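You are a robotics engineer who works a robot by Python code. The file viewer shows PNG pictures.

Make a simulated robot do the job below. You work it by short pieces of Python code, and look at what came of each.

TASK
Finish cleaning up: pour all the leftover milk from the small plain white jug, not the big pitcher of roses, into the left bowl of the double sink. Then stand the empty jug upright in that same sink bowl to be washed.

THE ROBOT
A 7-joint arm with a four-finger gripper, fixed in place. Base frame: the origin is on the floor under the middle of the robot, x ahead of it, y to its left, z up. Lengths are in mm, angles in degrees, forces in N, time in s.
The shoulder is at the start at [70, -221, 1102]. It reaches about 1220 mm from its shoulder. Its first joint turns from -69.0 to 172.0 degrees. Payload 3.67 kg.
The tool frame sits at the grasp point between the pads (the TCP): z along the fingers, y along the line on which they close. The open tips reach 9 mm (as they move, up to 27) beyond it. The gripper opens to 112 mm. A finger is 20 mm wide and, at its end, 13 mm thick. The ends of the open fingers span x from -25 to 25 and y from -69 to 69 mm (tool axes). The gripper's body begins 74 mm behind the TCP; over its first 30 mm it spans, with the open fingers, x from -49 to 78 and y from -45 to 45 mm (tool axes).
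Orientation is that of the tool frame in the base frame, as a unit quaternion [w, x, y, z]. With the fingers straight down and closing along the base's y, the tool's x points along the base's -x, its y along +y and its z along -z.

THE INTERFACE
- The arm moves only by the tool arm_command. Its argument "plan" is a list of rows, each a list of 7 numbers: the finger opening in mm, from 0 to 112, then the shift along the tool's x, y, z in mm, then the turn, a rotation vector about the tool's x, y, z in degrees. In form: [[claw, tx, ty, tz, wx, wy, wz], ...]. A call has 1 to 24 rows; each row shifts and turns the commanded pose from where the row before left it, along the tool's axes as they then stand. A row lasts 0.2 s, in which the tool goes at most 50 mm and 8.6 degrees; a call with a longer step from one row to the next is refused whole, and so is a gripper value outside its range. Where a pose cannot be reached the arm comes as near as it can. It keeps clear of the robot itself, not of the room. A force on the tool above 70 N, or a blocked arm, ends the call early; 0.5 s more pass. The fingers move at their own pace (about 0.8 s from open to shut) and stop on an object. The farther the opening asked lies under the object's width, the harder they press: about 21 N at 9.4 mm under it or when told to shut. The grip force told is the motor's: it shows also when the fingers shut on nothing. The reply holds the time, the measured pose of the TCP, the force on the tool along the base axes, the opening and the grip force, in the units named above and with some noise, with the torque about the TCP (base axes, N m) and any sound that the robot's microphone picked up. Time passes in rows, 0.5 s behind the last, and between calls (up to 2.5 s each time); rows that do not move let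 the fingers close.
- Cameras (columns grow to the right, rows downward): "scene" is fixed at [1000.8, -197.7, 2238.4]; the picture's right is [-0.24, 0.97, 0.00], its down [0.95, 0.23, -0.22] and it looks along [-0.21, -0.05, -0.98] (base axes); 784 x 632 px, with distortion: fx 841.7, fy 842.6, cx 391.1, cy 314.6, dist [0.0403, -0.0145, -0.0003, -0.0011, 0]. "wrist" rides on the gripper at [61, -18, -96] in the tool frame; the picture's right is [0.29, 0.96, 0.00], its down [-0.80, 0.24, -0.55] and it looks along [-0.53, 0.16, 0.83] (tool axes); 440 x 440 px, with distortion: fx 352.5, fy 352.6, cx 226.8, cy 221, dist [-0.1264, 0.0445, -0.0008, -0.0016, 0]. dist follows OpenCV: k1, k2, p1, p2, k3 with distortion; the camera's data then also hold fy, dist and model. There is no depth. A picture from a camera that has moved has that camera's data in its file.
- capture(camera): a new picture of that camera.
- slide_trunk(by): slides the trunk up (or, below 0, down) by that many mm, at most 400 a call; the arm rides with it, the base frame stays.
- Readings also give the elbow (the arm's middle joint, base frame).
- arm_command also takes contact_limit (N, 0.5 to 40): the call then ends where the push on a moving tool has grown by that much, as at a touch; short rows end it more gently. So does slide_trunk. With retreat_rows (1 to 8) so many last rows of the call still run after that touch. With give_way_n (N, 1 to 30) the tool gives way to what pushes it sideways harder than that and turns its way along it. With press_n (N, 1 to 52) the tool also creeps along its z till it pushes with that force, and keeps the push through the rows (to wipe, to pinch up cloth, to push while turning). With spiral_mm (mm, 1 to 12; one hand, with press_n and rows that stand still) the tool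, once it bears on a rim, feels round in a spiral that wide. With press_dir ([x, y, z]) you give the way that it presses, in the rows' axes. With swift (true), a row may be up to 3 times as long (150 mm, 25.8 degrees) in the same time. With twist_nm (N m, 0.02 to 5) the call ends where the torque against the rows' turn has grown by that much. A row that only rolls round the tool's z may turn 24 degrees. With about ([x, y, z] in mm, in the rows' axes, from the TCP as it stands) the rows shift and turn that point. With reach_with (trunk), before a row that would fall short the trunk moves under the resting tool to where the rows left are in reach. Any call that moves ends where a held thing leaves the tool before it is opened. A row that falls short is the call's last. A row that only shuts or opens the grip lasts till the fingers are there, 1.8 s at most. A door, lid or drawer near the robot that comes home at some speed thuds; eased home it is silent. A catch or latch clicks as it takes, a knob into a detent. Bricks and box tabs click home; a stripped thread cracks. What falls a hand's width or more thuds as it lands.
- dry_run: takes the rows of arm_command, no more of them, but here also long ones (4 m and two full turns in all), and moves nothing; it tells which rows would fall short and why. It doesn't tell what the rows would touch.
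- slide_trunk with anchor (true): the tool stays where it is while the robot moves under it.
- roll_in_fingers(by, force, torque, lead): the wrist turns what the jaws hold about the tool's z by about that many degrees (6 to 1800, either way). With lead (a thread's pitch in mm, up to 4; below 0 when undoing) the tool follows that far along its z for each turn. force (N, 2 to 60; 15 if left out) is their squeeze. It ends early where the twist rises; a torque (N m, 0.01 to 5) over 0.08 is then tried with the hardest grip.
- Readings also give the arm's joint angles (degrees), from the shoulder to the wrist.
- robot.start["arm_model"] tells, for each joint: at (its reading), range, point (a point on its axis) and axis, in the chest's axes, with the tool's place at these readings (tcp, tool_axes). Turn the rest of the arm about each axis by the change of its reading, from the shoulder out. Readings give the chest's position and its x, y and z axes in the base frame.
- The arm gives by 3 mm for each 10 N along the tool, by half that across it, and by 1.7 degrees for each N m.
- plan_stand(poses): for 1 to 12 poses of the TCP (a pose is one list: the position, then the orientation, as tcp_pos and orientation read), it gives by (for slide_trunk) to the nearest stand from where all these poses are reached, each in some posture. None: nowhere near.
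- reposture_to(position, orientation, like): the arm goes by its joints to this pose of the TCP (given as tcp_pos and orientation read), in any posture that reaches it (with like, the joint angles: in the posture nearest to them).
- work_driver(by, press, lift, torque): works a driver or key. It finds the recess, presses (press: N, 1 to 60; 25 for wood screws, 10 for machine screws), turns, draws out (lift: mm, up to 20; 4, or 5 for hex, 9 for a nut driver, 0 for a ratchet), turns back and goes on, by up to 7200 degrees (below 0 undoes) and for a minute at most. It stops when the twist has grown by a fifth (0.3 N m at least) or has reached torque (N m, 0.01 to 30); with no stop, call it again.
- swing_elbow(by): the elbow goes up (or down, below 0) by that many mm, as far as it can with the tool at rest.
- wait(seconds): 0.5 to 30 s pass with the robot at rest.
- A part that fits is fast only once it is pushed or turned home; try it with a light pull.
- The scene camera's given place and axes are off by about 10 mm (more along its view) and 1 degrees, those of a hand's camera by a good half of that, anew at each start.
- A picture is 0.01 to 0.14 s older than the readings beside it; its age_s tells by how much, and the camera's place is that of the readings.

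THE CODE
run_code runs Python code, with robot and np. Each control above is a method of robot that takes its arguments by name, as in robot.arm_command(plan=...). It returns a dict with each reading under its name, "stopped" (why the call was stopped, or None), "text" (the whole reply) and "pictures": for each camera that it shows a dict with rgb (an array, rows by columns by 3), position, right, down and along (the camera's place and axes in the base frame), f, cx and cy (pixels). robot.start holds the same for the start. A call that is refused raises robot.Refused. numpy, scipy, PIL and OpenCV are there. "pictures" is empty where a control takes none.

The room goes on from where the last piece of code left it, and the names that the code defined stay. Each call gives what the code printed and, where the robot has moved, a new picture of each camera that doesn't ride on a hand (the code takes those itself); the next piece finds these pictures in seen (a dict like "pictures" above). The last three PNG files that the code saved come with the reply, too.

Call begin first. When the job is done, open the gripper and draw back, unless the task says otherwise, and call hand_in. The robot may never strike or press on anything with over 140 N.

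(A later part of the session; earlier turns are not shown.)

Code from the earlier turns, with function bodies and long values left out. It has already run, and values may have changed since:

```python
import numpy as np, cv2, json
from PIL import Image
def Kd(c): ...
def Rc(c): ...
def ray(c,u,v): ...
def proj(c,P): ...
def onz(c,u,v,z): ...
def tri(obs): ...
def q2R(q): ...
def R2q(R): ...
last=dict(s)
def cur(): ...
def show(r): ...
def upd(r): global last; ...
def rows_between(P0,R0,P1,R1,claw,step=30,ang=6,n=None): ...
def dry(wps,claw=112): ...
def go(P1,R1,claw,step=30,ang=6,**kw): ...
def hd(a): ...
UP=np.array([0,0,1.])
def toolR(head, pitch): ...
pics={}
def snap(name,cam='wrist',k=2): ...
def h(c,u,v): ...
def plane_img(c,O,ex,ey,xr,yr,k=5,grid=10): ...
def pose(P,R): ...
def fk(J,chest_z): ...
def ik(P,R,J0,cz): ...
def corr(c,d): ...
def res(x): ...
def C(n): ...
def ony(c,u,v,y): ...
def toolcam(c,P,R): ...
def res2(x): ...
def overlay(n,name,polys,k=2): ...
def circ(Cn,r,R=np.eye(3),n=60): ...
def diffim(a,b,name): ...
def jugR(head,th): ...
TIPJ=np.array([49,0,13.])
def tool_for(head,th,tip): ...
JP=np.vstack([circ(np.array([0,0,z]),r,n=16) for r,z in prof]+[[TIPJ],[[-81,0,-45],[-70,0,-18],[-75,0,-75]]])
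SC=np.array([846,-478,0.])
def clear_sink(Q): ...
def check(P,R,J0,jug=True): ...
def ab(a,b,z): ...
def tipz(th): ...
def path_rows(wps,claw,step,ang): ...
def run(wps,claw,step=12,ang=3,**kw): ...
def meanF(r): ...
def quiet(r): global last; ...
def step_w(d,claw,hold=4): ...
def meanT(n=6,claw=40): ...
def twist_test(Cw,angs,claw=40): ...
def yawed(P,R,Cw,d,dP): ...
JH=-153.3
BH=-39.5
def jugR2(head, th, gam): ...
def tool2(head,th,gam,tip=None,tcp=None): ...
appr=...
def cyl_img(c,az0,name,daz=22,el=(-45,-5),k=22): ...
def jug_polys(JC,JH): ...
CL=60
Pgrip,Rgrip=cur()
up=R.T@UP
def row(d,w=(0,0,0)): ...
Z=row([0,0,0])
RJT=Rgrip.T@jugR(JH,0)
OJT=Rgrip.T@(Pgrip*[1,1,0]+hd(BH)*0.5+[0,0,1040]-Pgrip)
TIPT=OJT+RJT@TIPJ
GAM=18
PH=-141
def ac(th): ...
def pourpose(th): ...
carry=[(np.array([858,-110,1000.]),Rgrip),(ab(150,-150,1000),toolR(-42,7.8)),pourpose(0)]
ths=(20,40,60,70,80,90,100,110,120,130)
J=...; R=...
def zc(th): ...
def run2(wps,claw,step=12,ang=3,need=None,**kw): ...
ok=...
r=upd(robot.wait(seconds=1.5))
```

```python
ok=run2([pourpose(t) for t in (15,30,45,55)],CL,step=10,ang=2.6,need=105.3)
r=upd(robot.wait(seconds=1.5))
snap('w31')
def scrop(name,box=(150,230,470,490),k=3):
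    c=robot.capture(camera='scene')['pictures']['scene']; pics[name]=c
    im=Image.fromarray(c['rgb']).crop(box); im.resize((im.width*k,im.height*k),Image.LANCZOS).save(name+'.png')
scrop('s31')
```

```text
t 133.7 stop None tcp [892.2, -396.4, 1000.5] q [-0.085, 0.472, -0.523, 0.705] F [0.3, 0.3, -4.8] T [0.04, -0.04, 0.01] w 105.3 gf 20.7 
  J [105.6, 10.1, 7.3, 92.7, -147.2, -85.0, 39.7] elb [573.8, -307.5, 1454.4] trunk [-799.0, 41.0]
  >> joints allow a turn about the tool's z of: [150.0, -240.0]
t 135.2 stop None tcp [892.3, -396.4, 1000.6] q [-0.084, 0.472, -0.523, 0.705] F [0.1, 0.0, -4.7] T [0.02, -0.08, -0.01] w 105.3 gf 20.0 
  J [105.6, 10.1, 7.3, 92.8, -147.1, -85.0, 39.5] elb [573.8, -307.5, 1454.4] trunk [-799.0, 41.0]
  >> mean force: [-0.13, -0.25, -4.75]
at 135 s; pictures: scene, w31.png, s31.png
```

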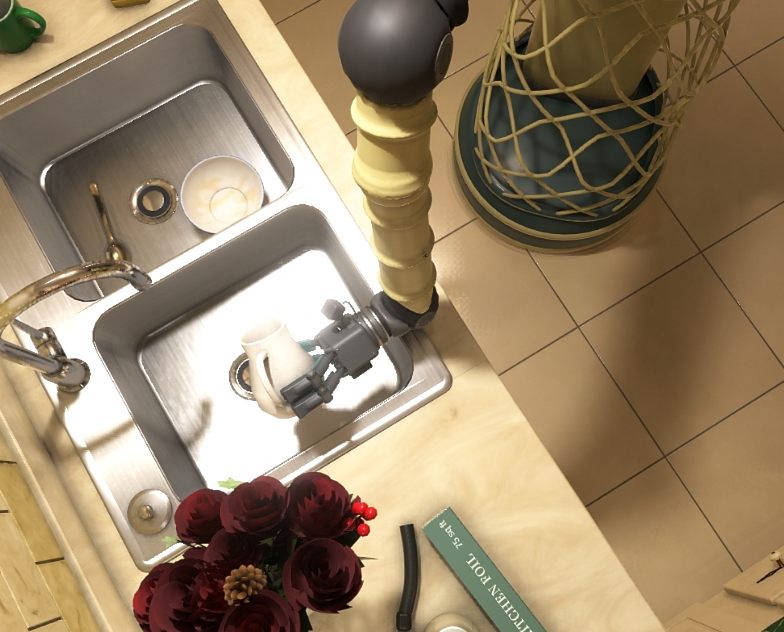

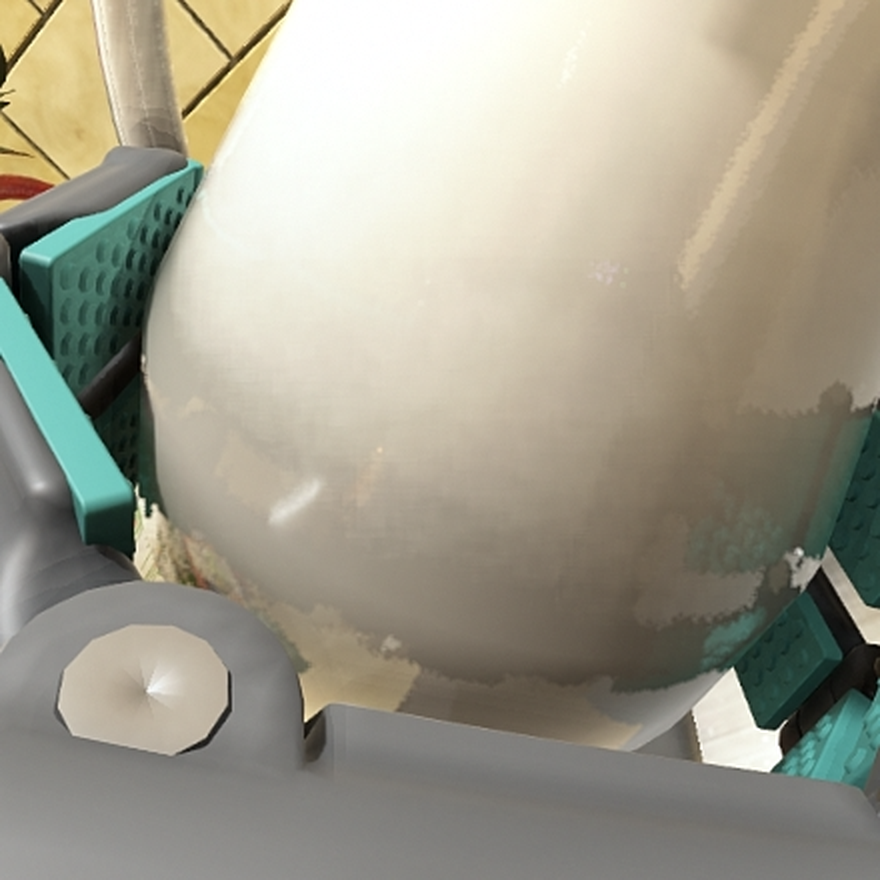

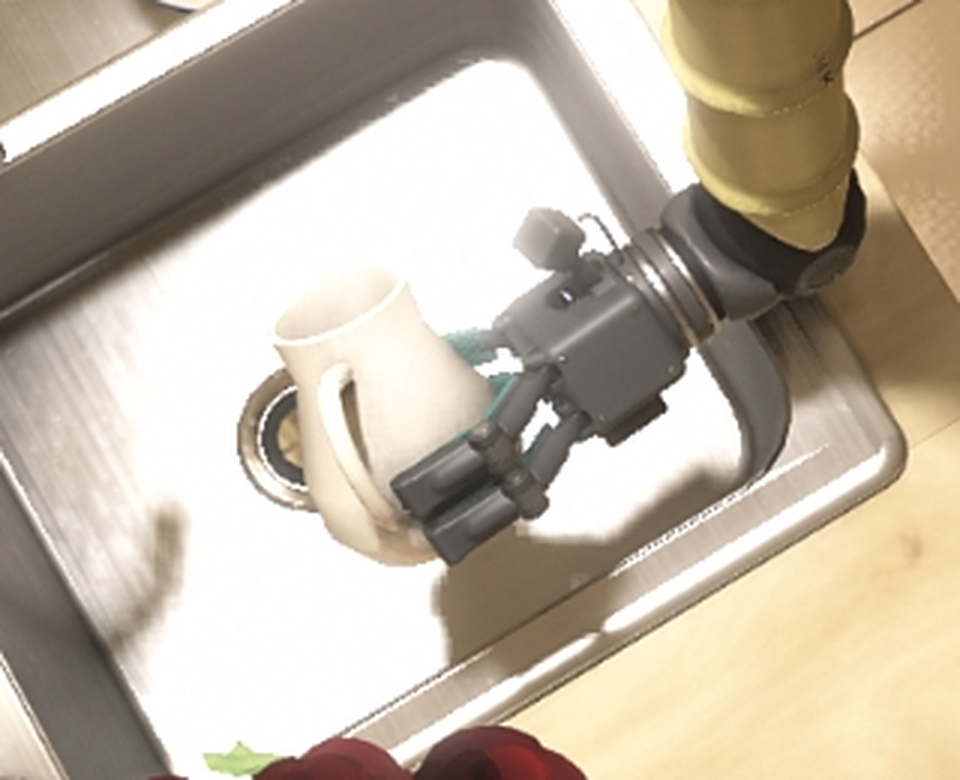

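```python
def tilt_to(t0,t1,rate=1.2,hold=4):
    n=int(np.ceil(abs(t1-t0)/rate)); P,R=cur(); rows=[]
    for t in np.linspace(t0,t1,n+1)[1:]:
        P1,R1=pourpose(t); rows+=rows_between(P,R,P1,R1,CL,n=1); P,R=P1,R1
    rows+=[[CL,0,0,0,0,0,0]]*hold
    r=upd(robot.arm_command(plan=rows)); return r
for t0,t1 in ((55,72),(72,82),(82,90)):
    r=tilt_to(t0,t1,1.0)
    if r['stopped'] or abs(r['gripper_width']-105.3)>1.5: print('HALT'); break
    if t1==82: scrop('s32')
snap('w33'); scrop('s33')
```

```text
t 139.5 stop None tcp [892.1, -395.8, 1005.4] q [-0.188, 0.377, -0.571, 0.704] F [-0.9, 0.0, -4.5] T [0.05, -0.08, -0.03] w 105.3 gf 20.5 
  J [104.7, 10.1, 7.7, 91.9, -147.6, -88.4, 56.2] elb [574.4, -308.7, 1446.2] trunk [-799.0, 41.0]
  >> mean force: [-0.11, -0.2, -4.68]
  >> joints allow a turn about the tool's z of: [130.0, -250.0]
t 142.5 stop None tcp [892.5, -398.1, 1008.7] q [-0.246, 0.319, -0.595, 0.695] F [-0.8, 0.2, -4.2] T [0.05, -0.09, 0.03] w 105.3 gf 20.2 
  J [104.4, 9.1, 6.8, 91.3, -146.4, -89.3, 66.7] elb [575.8, -298.8, 1443.7] trunk [-799.0, 41.0]
  >> mean force: [-0.14, -0.03, -4.38]
  >> joints allow a turn about the tool's z of: [120.0, -260.0]
t 145.6 stop None tcp [890.5, -394.2, 1010.0] q [-0.29, 0.268, -0.611, 0.686] F [-0.1, 0.1, -4.5] T [0.01, -0.1, -0.01] w 105.3 gf 20.6 
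  J [104.2, 7.7, 5.9, 90.9, -144.3, -90.1, 75.2] elb [579.5, -287.3, 1440.8] trunk [-799.0, 41.0]
  >> mean force: [-0.03, -0.07, -4.48]
  >> joints allow a turn about the tool's z of: [110.0, -270.0]
at 146 s; pictures: scene, s32.png, w33.png, s33.png
```

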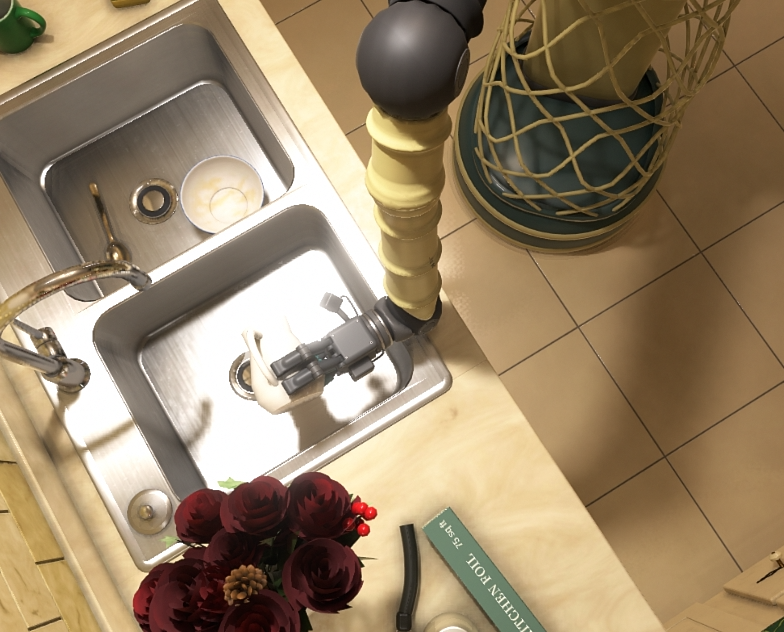

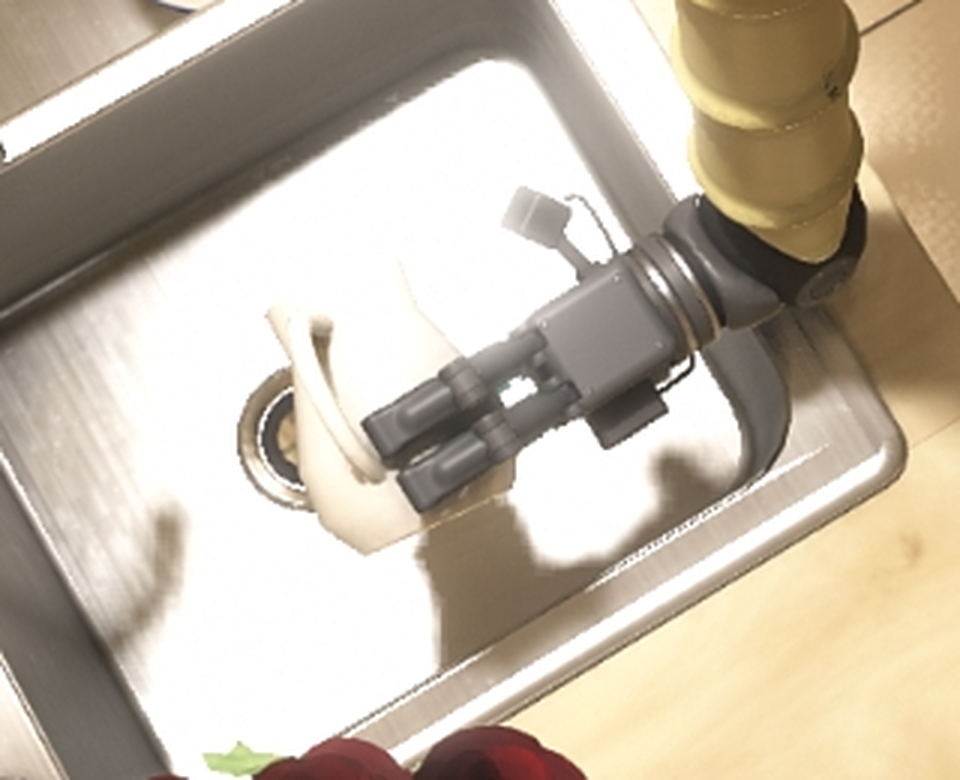

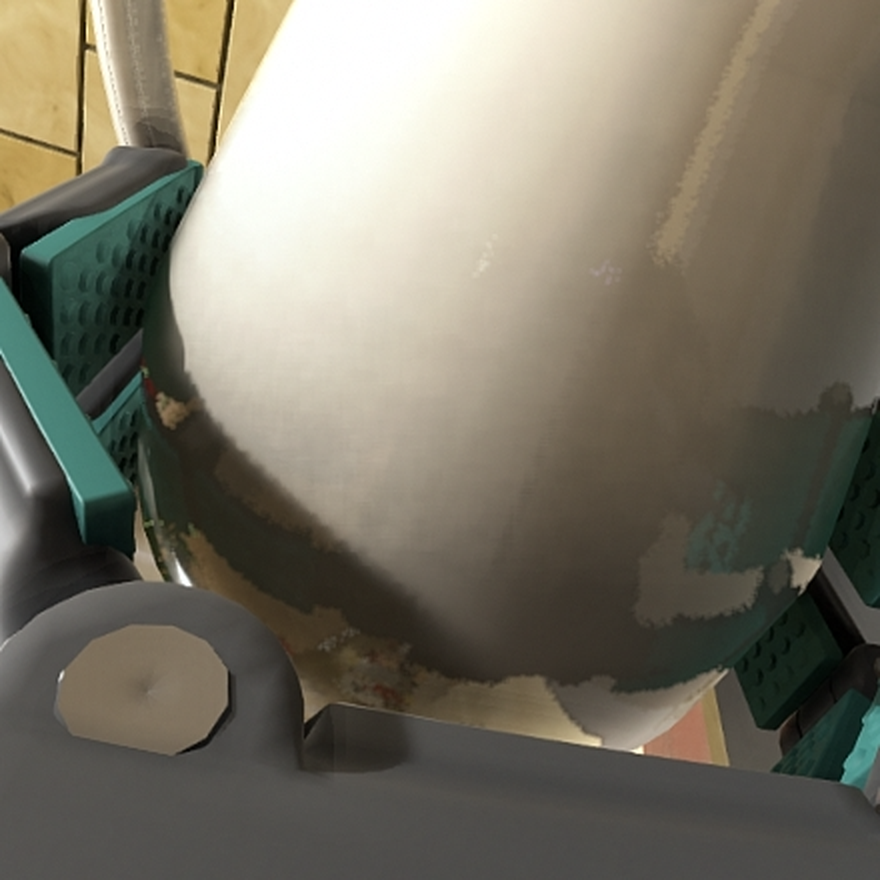

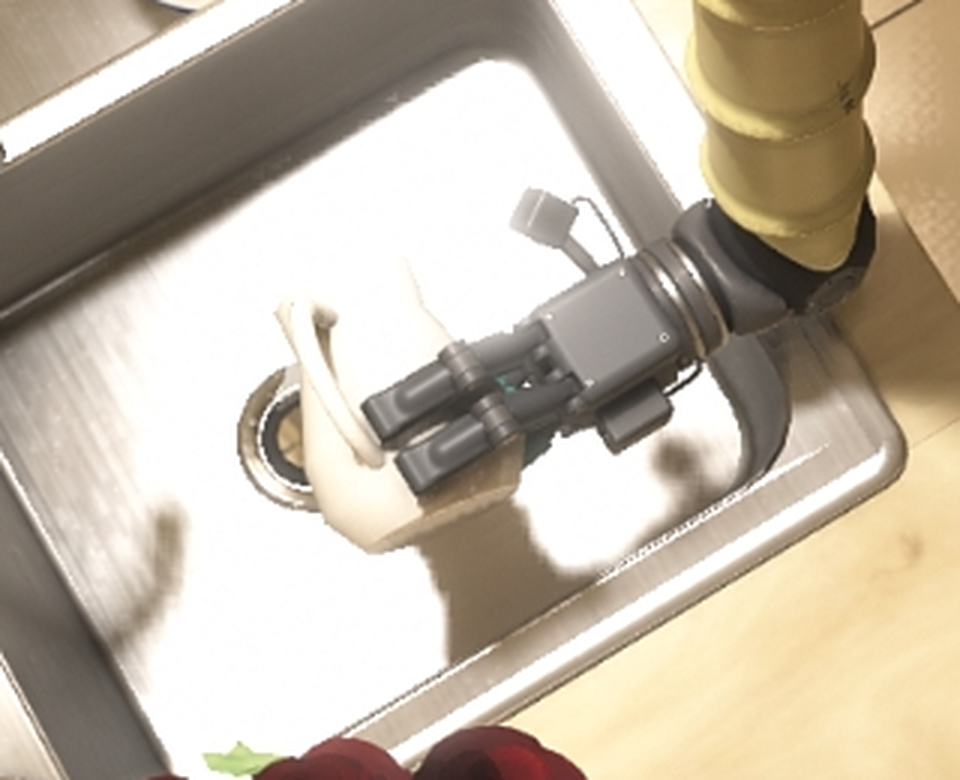

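```python
for t0,t1 in ((90,98),(98,106),(106,116),(116,130)):
    r=tilt_to(t0,t1,0.9,hold=6)
    if r['stopped'] or abs(r['gripper_width']-105.3)>1.5: print('HALT'); break
    if t1==98: scrop('s34')
    if t1==106: scrop('s35')
r=upd(robot.wait(seconds=5))
scrop('s36')
```

```text
t 152.1 stop None tcp [889.8, -400.0, 1012.1] q [-0.338, 0.218, -0.626, 0.668] F [-0.7, -0.3, -4.4] T [0.05, -0.08, -0.03] w 105.3 gf 20.7 
  J [104.2, 7.0, 4.5, 90.8, -143.3, -90.2, 84.7] elb [581.3, -282.1, 1445.2] trunk [-799.0, 41.0]
  >> mean force: [0.07, -0.14, -3.98]
  >> joints allow a turn about the tool's z of: [100.0, -280.0]
t 155.8 stop None tcp [885.1, -405.0, 1018.9] q [-0.379, 0.169, -0.634, 0.652] F [0.2, -0.5, -4.2] T [0.07, -0.07, 0.0] w 105.3 gf 20.2 
  J [104.2, 8.4, 5.7, 91.2, -144.1, -92.2, 91.3] elb [578.9, -296.1, 1443.5] trunk [-799.0, 41.0]
  >> mean force: [-0.12, 0.33, -3.7]
  >> joints allow a turn about the tool's z of: [90.0, -280.0]
t 160.2 stop None tcp [879.4, -408.0, 1022.8] q [0.428, -0.102, 0.643, -0.627] F [0.8, 0.0, -3.1] T [0.08, -0.02, -0.02] w 105.3 gf 20.6 
  J [104.3, 7.6, 5.1, 91.0, -141.5, -93.0, 101.5] elb [579.7, -287.6, 1444.3] trunk [-799.0, 41.0]
  >> mean force: [0.25, 0.15, -3.5]
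  >> joints allow a turn about the tool's z of: [90.0, -290.0]
t 164.7 stop None tcp [873.6, -414.7, 1027.4] q [0.497, -0.005, 0.642, -0.583] F [-0.2, 0.1, -3.3] T [0.05, -0.04, -0.02] w 105.3 gf 20.3 
  J [104.4, 7.9, 5.4, 91.0, -140.0, -94.7, 115.6] elb [576.9, -290.8, 1442.8] trunk [-799.0, 41.0]
  >> mean force: [-0.01, 0.08, -3.54]
  >> joints allow a turn about the tool's z of: [70.0, -300.0]
t 169.7 stop None tcp [873.7, -414.7, 1027.4] q [0.497, -0.005, 0.642, -0.583] F [-0.7, 0.6, -3.6] T [0.04, -0.06, 0.02] w 105.3 gf 20.6 
  J [104.4, 7.9, 5.4, 91.0, -140.0, -94.7, 115.6] elb [576.9, -290.8, 1442.8] trunk [-799.0, 41.0]
  >> mean force: [0.0, 0.03, -3.53]
at 170 s; pictures: scene, s34.png, s35.png, s36.png
```

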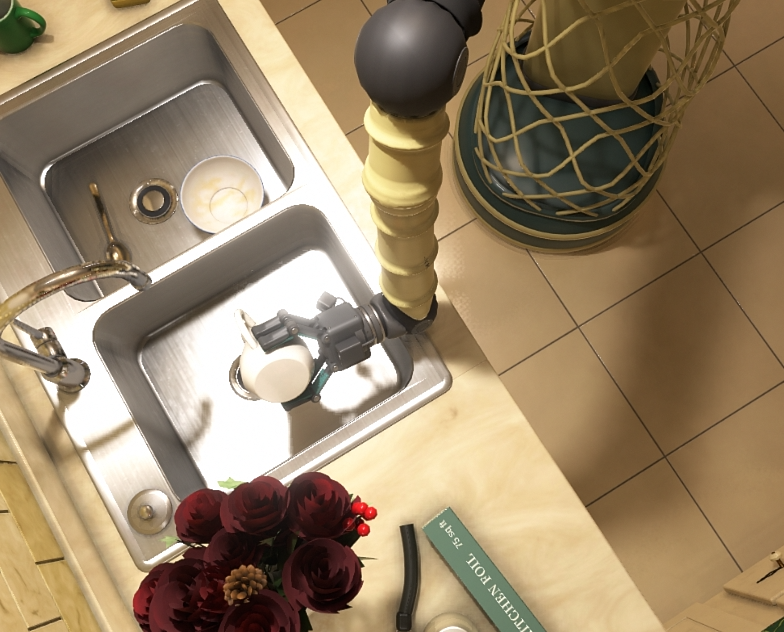

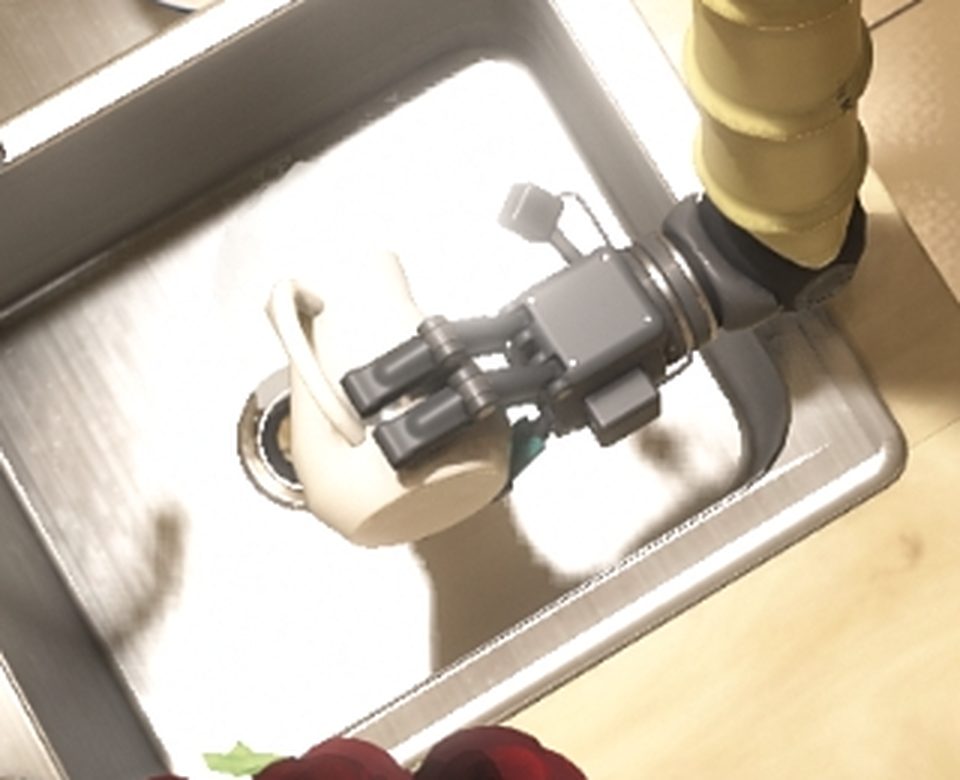

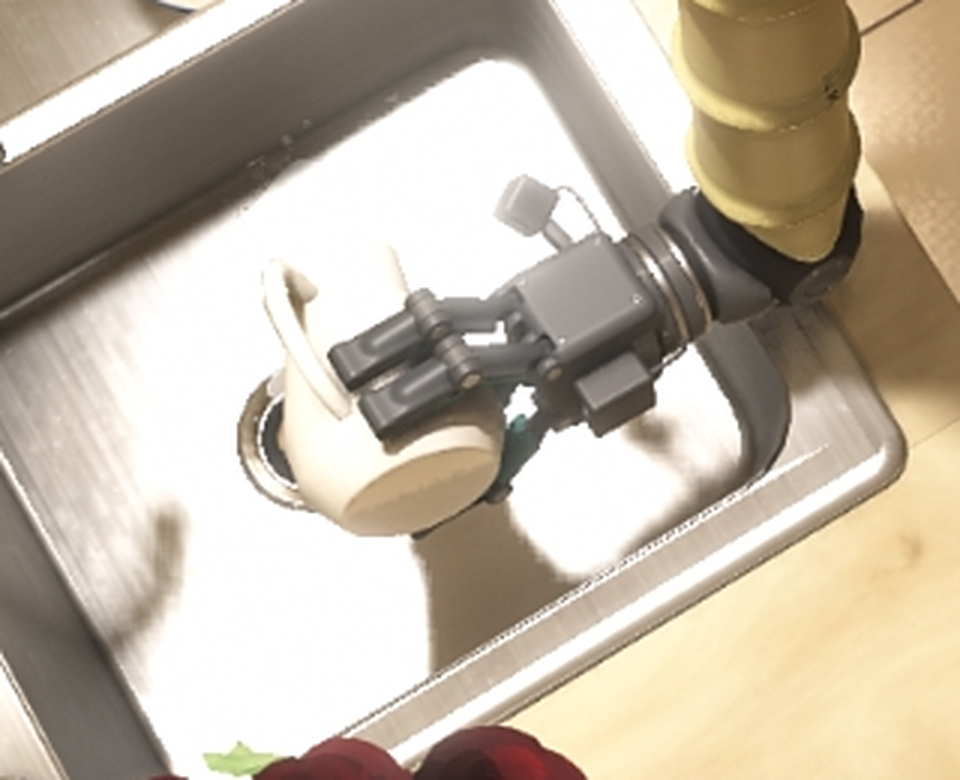

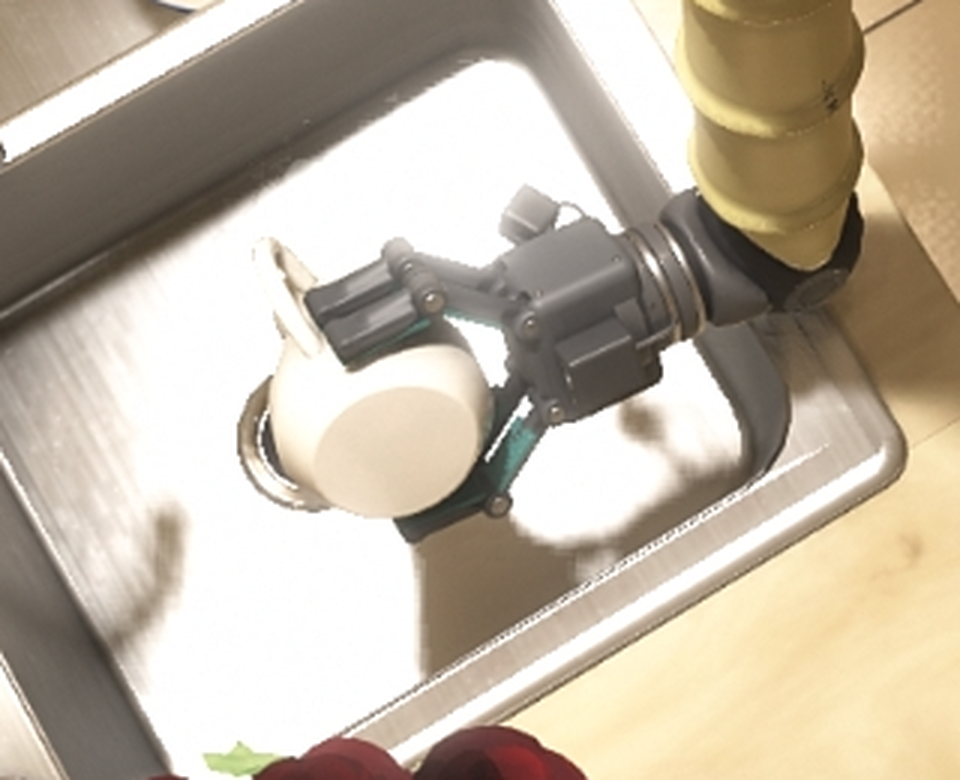

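```python
check(*pourpose(140),np.array(last['joint angles']))
r=tilt_to(130,140,1.5,hold=2)
r=upd(robot.wait(seconds=6))
r=tilt_to(140,90,2.5,hold=2)
r=tilt_to(90,0,4.2,hold=2)
r=upd(robot.wait(seconds=4))
snap('w37'); scrop('s37',box=(80,190,470,520),k=3)
```

```text
[ 874. -414. 1028.] jug 101 hand 33 arm 14 tap 80 rose 164 [ 104.   10.    8.   90. -141.  -96.  123.] e 0.0
t 171.8 stop None tcp [874.9, -414.1, 1027.5] q [0.536, 0.057, 0.641, -0.546] F [-0.6, 0.7, -3.6] T [0.04, -0.03, 0.02] w 105.3 gf 20.5 
  J [104.6, 7.2, 5.0, 90.5, -137.7, -94.2, 125.0] elb [577.9, -281.9, 1444.3] trunk [-799.0, 41.0]
  >> mean force: [-0.29, 0.08, -3.82]
  >> joints allow a turn about the tool's z of: [60.0, -310.0]
t 177.8 stop None tcp [874.8, -414.0, 1027.8] q [0.536, 0.057, 0.641, -0.546] F [1.0, 0.0, -3.6] T [0.04, -0.08, -0.05] w 105.3 gf 20.8 
  J [104.6, 7.1, 5.0, 90.5, -137.7, -94.2, 124.9] elb [577.9, -281.9, 1444.3] trunk [-799.0, 41.0]
  >> mean force: [0.04, 0.13, -3.49]
t 182.4 stop None tcp [891.9, -397.5, 1009.4] q [-0.295, 0.27, -0.614, 0.681] F [0.4, 0.0, -2.0] T [0.04, -0.03, -0.02] w 105.3 gf 20.6 
  J [104.1, -2.4, -5.5, 90.7, -135.4, -82.1, 84.5] elb [584.7, -202.7, 1442.1] trunk [-799.0, 41.0]
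  >> mean force: [-0.03, -0.05, -3.68]
  >> joints allow a turn about the tool's z of: [110.0, -270.0]
t 187.5 stop None tcp [893.4, -396.7, 1003.2] q [0.251, 0.695, -0.289, 0.608] F [-0.9, 0.1, -3.6] T [-0.03, 0.02, 0.01] w 105.3 gf 21.2 
  J [107.3, -11.9, -14.6, 93.4, -125.3, -59.9, -1.0] elb [569.8, -125.2, 1465.9] trunk [-799.0, 41.0]
  >> mean force: [-0.17, 0.0, -3.83]
  >> joints allow a turn about the tool's z of: [210.0, -180.0]
t 191.5 stop None tcp [893.4, -396.6, 1003.3] q [0.251, 0.696, -0.29, 0.608] F [0.3, 0.3, -3.3] T [0.0, 0.02, 0.0] w 105.3 gf 20.7 
  J [107.3, -11.9, -14.6, 93.4, -125.3, -59.9, -0.9] elb [567.3, -124.4, 1464.2] trunk [-799.0, 41.0]
  >> mean force: [-0.04, -0.09, -3.59]
at 191 s; pictures: scene, w37.png, s37.png
```

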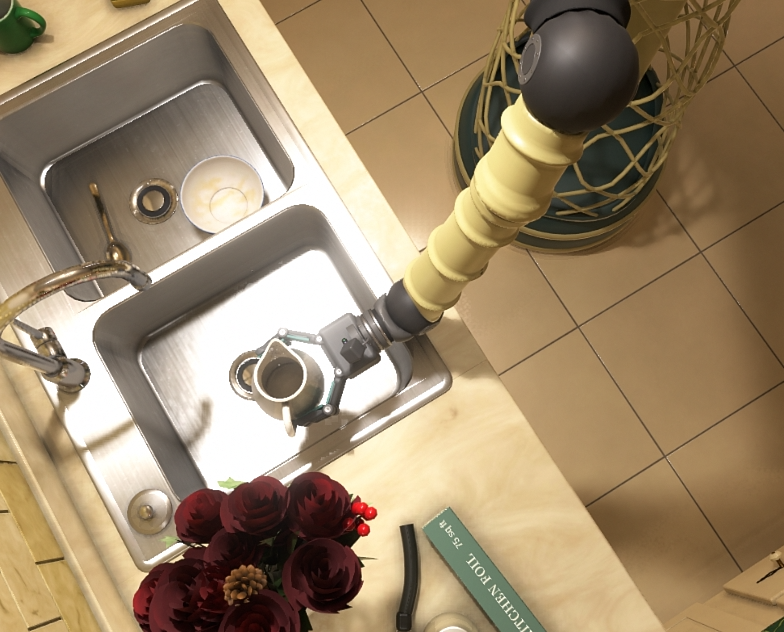

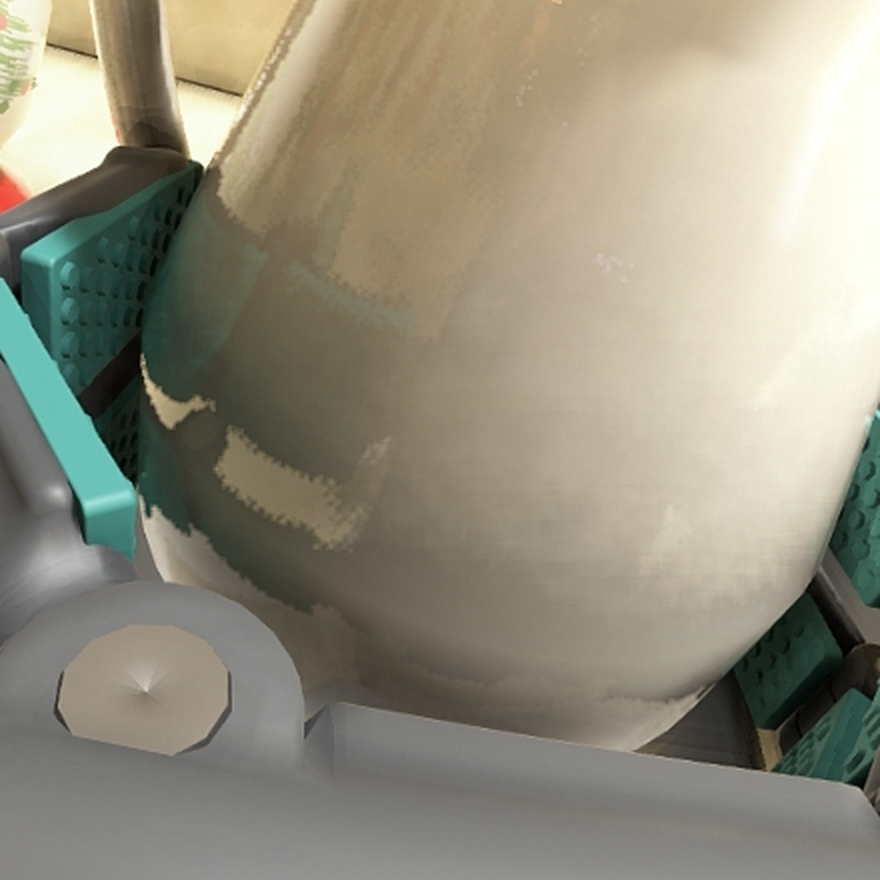

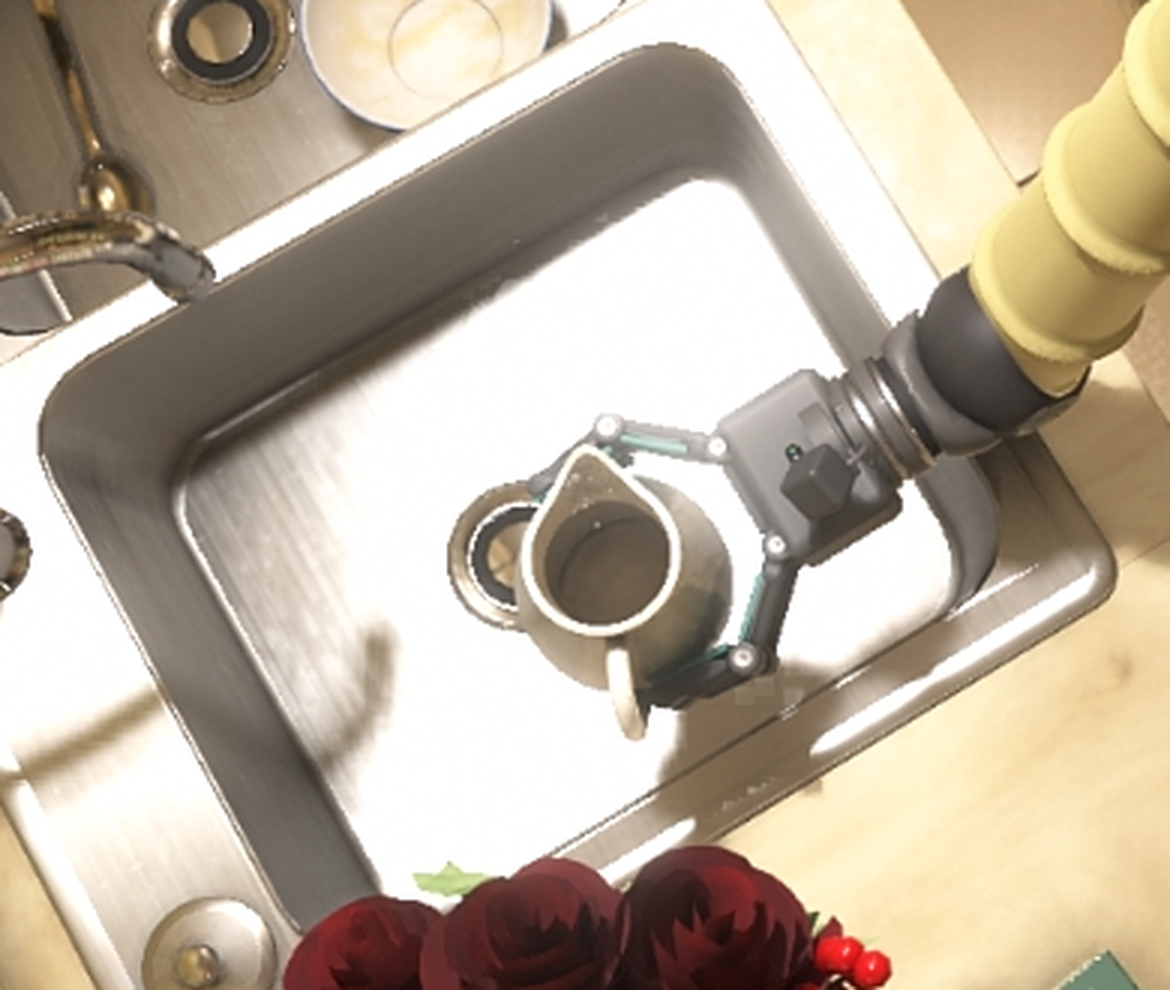

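```python
back=[(ab(150,-150,1002),toolR(-42,7.8)),(np.array([858,-110,1000.]),Rgrip),(Pgrip+[0,0,12],Rgrip)]
r=dry(back+[(Pgrip,Rgrip),(Pgrip-110*Rgrip[:,2],Rgrip)],CL)
if 'every row is in reach' in r['text']:
    ok=run2(back[:2],CL,step=14,need=105.3)
    if ok: ok=run2(back[2:],CL,step=7,need=105.3)
    r=upd(robot.wait(seconds=1))
    c=snap('w38')
```

```text
every row is in reach
t 196.3 stop None tcp [857.3, -110.8, 999.6] q [0.219, 0.708, -0.254, 0.621] F [-0.7, 0.0, -2.9] T [0.01, 0.01, -0.01] w 105.3 gf 20.5 
  J [107.8, -11.0, 17.1, 93.5, -124.6, -84.8, -19.0] elb [564.1, -114.4, 1470.5] trunk [-799.0, 41.0]
  >> joints allow a turn about the tool's z of: [220.0, -160.0]
t 198.0 stop None tcp [861.6, -88.3, 957.7] q [0.219, 0.708, -0.253, 0.622] F [0.0, -0.8, -3.1] T [-0.02, 0.0, -0.01] w 105.3 gf 20.5 
  J [103.1, -13.0, 16.6, 88.4, -124.1, -85.2, -19.4] elb [569.2, -94.1, 1428.7] trunk [-799.0, 41.0]
  >> joints allow a turn about the tool's z of: [220.0, -150.0]
t 199.0 stop None tcp [860.0, -89.0, 956.7] q [0.221, 0.711, -0.251, 0.619] F [0.7, 0.0, -3.0] T [0.0, 0.0, 0.01] w 105.3 gf 20.3 
  J [103.2, -12.9, 16.6, 88.6, -124.0, -84.9, -19.8] elb [570.2, -95.1, 1431.0] trunk [-799.0, 41.0]
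  >> mean force: [-0.17, 0.07, -3.5]
at 199 s; pictures: scene, w38.png
```

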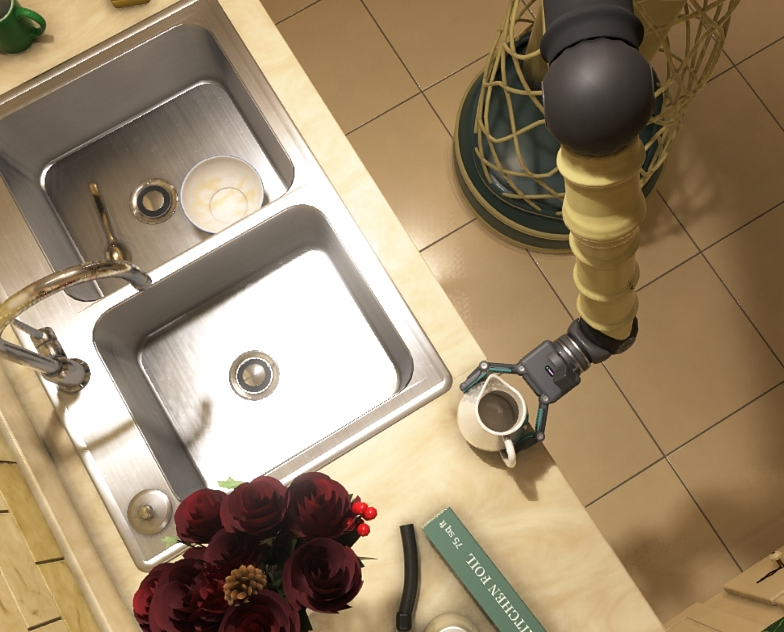

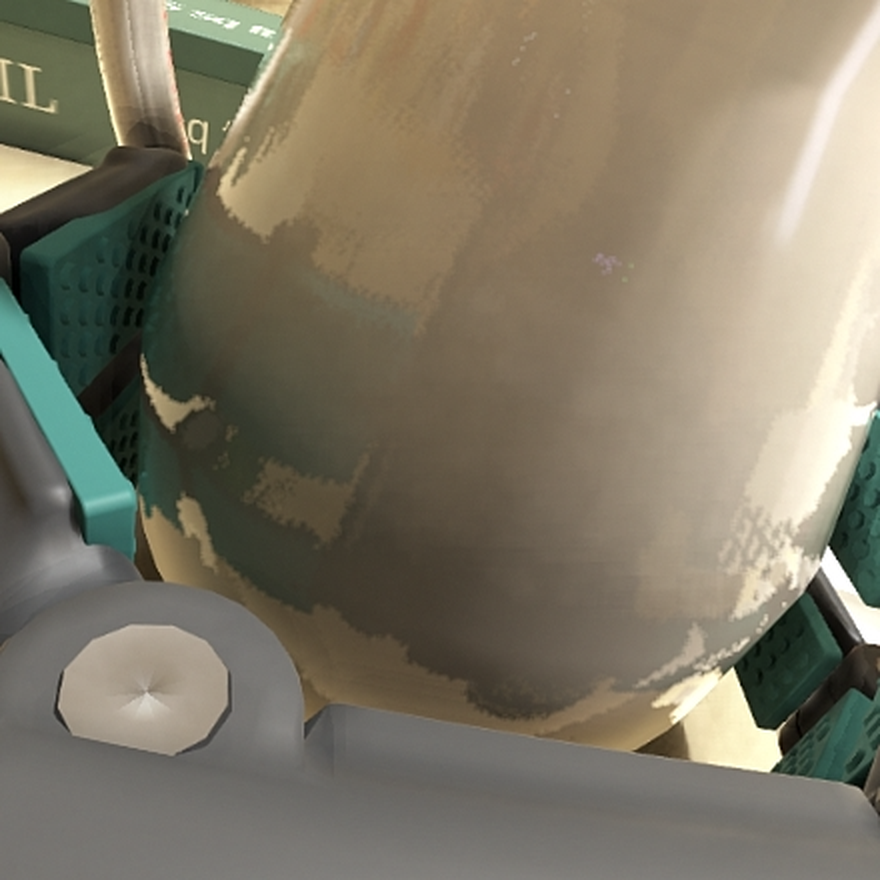

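```python
r=step_w(hd(-45)*5+[0,0,-6],CL,hold=3)
for i in range(8):
    r=step_w([0,0,-1.3],CL,hold=3)
    if meanF(r)[2]>-0.7: break
if meanF(r)[2]>-0.7:
    Pset,Rset=cur()
    upd(robot.arm_command(plan=[[w,0,0,0,0,0,0] for w in (90,100,106,112,112,112)]))
    r=upd(robot.arm_command(plan=[[112,0,0,-5,0,0,0]]*6+[[112,0,0,-12,0,0,0]]*7))
    snap('w39')
```

```text
199.9 [864.6, -93.4, 950.9] F [ 0.31  0.38 -3.48] T [-0.04, 0.01, 0.0] w 105.3 gf 20.3 
200.8 [864.6, -91.8, 948.6] F [ 0.23  0.25 -3.95] T [-0.02, 0.01, -0.04] w 105.3 gf 20.7 
201.7 [865.0, -93.3, 948.1] F [-0.24 -0.26 -3.35] T [0.0, -0.03, 0.01] w 105.3 gf 20.5 
202.6 [864.7, -93.5, 947.8] F [ 1.15  0.52 -0.26] T [0.16, -0.03, -0.07] w 105.3 gf 20.0 
t 204.0 stop None tcp [863.5, -92.5, 946.2] q [0.219, 0.711, -0.255, 0.618] F [0.4, 0.6, 0.1] T [0.0, 0.0, -0.03] w 111.8 gf 0.0 
  J [102.2, -12.9, 16.1, 87.4, -124.1, -84.4, -19.4] elb [571.1, -95.1, 1423.6] trunk [-799.0, 41.0]
  >> mean force: [0.42, -0.12, 0.26]
  >> joints allow a turn about the tool's z of: [220.0, -150.0]
t 207.2 stop None tcp [779.0, -19.6, 963.2] q [0.219, 0.71, -0.255, 0.618] F [-0.1, 0.2, -0.1] T [-0.01, -0.02, 0.0] w 111.8 gf 0.0 
  J [103.3, -14.8, 24.6, 95.1, -121.8, -95.3, -17.7] elb [562.1, -73.7, 1434.5] trunk [-799.0, 41.0]
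  >> joints allow a turn about the tool's z of: [210.0, -160.0]
at 207 s; pictures: scene, w39.png
```

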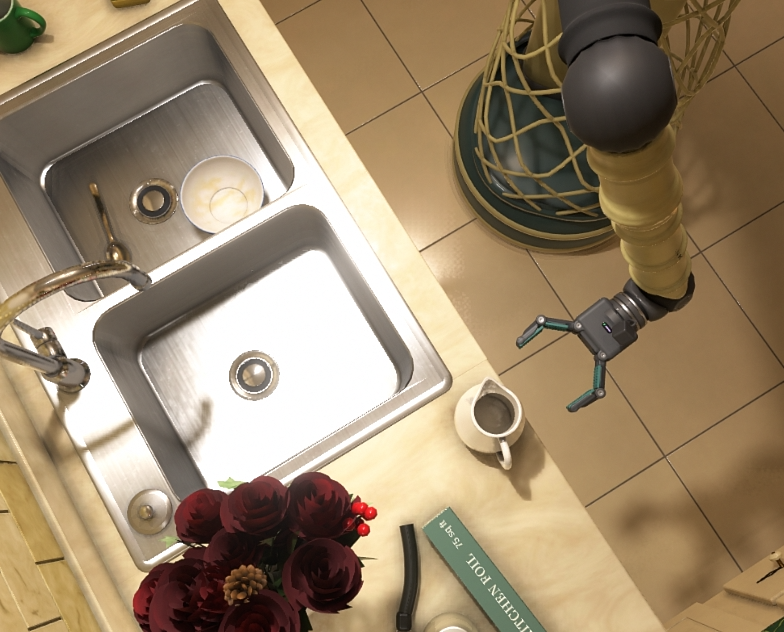

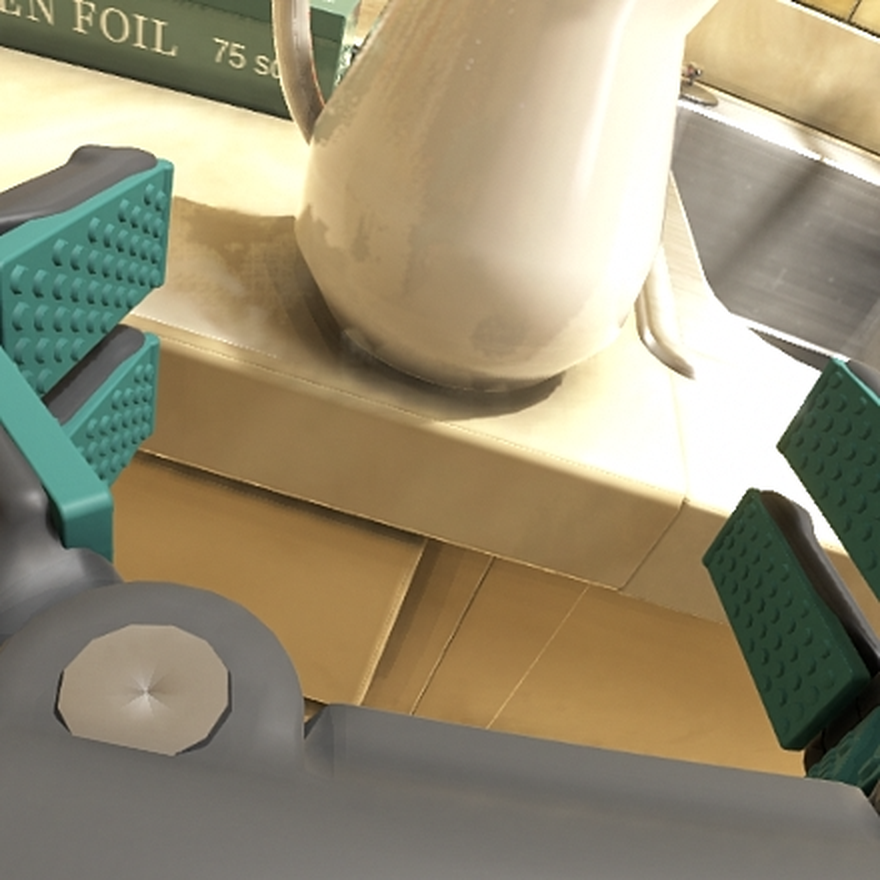

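```python
G=np.array([863.5,-95.5,1040.]); HEAD=JH
Rl=toolR(HEAD,62); Pl=G+[0,0,190]-Rl@np.array([58,-22,-97.])
wps=[appr[2],appr[1],(np.array([830,-60,1170.]),toolR(-135,58)),(Pl,Rl)]
print(Pl)
r=dry(wps,112)
if 'every row is in reach' in r['text']:
    run2(wps,112,step=25,ang=6)
    snap('w40')
    Image.fromarray(plane_img(C('w40'),G,hd(HEAD-90),hd(HEAD),(-70,70),(-70,70),k=5,grid=5)).save('top.png')
```

```text
[ 858.68  -73.3  1117.12]
every row is in reach
t 212.5 stop None tcp [836.1, -64.3, 1156.3] q [-0.252, -0.333, 0.903, -0.096] F [-0.3, 0.4, -0.5] T [-0.02, -0.05, -0.03] w 111.8 gf 0.0 
  J [110.9, 7.5, 47.4, 64.9, -51.4, -98.4, 0.6] elb [564.8, -261.9, 1512.0] trunk [-799.0, 41.0]
  >> joints allow a turn about the tool's z of: [200.0, -180.0]
t 213.5 stop None tcp [858.2, -73.4, 1117.4] q [-0.239, -0.224, 0.943, -0.058] F [0.1, -0.5, 0.2] T [0.02, 0.02, 0.01] w 111.8 gf 0.1 
  J [106.9, 8.6, 47.2, 59.9, -48.0, -95.1, 9.4] elb [570.6, -274.6, 1479.2] trunk [-799.0, 41.0]
  >> joints allow a turn about the tool's z of: [190.0, -190.0]
at 213 s; pictures: scene, w40.png, top.png
```

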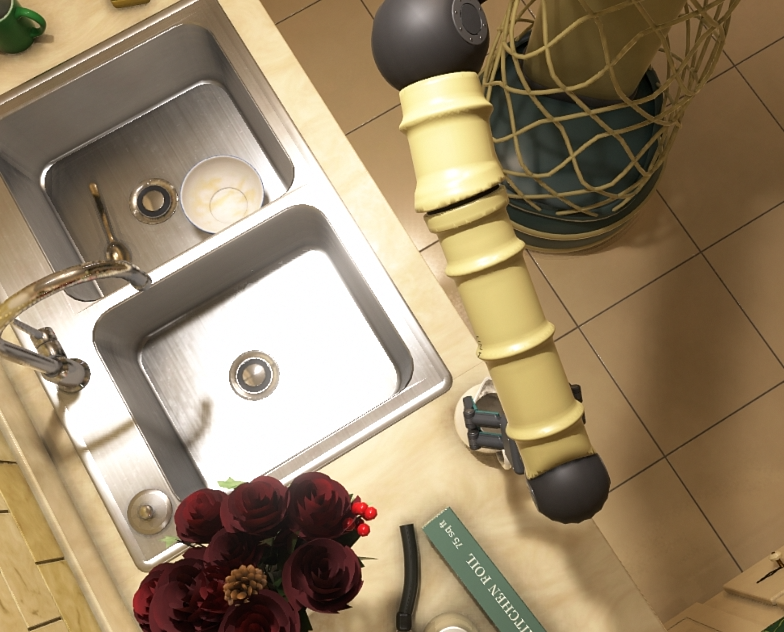

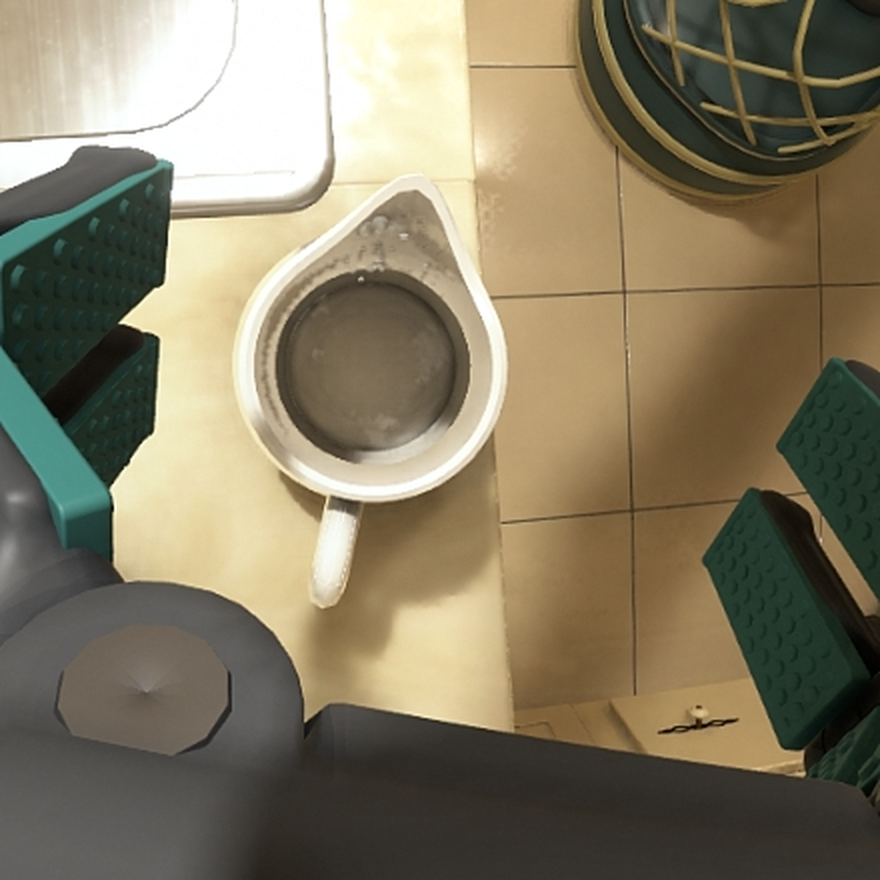

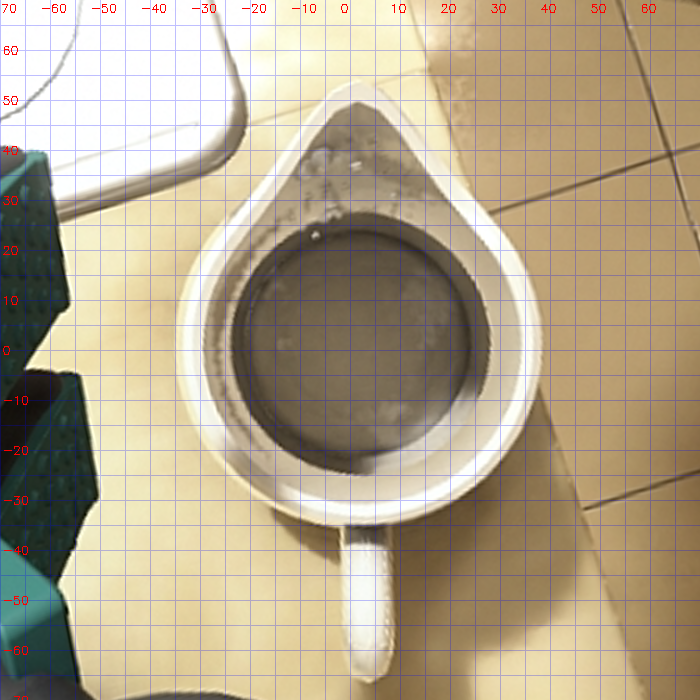

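```python
G=G+hd(HEAD-90)*2.3+hd(HEAD)*1.0; HEAD=-152.7; Rt=toolR(HEAD,90)
go(G+[0,0,55],Rt,100,step=10,ang=5)
snap('w41')
overlay('w41','w41',[circ(G,36.1)])
r=go(G+[0,0,-2],Rt,100,step=8,contact_limit=4)
upd(robot.arm_command(plan=[[84,0,0,0,0,0,0]]*3))
snap('w42')
Image.fromarray(plane_img(C('w42'),G,hd(HEAD-90),hd(HEAD),(-70,70),(-70,70),k=5,grid=5)).save('top.png')
P,R=cur(); print(G,R.T@(G-P))
```

```text
t 215.3 stop None tcp [860.9, -94.1, 1095.1] q [0.003, -0.238, 0.971, 0.001] F [0.5, 0.7, 1.1] T [-0.01, -0.01, 0.01] w 100.2 gf 0.1 
  J [113.3, 21.2, 47.5, 82.7, -61.0, -62.0, 18.6] elb [534.1, -383.4, 1523.5] trunk [-799.0, 41.0]
  >> joints allow a turn about the tool's z of: [200.0, -190.0]
t 217.9 stop None tcp [861.7, -94.8, 1037.6] q [-0.002, -0.237, 0.972, 0.002] F [0.1, 0.0, 0.1] T [-0.05, -0.01, 0.0] w 100.2 gf 0.1 
  J [109.6, 20.0, 46.0, 81.3, -62.1, -58.9, 18.5] elb [547.6, -374.7, 1492.6] trunk [-799.0, 41.0]
  >> joints allow a turn about the tool's z of: [210.0, -190.0]
t 218.9 stop None tcp [860.3, -93.3, 1038.5] q [-0.002, -0.236, 0.972, -0.003] F [0.1, -0.2, 1.1] T [0.03, -0.01, 0.02] w 84.0 gf 0.1 
  J [109.7, 19.7, 45.8, 81.3, -62.2, -59.0, 18.9] elb [547.1, -372.7, 1495.3] trunk [-799.0, 41.0]
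  >> mean force: [0.15, -0.03, -0.26]
  >> joints allow a turn about the tool's z of: [210.0, -190.0]
[ 861.57  -93.89 1040.  ] [-0.85 -1.12 -1.5 ]
at 219 s; pictures: scene, w41.png, w42.png, top.png
```

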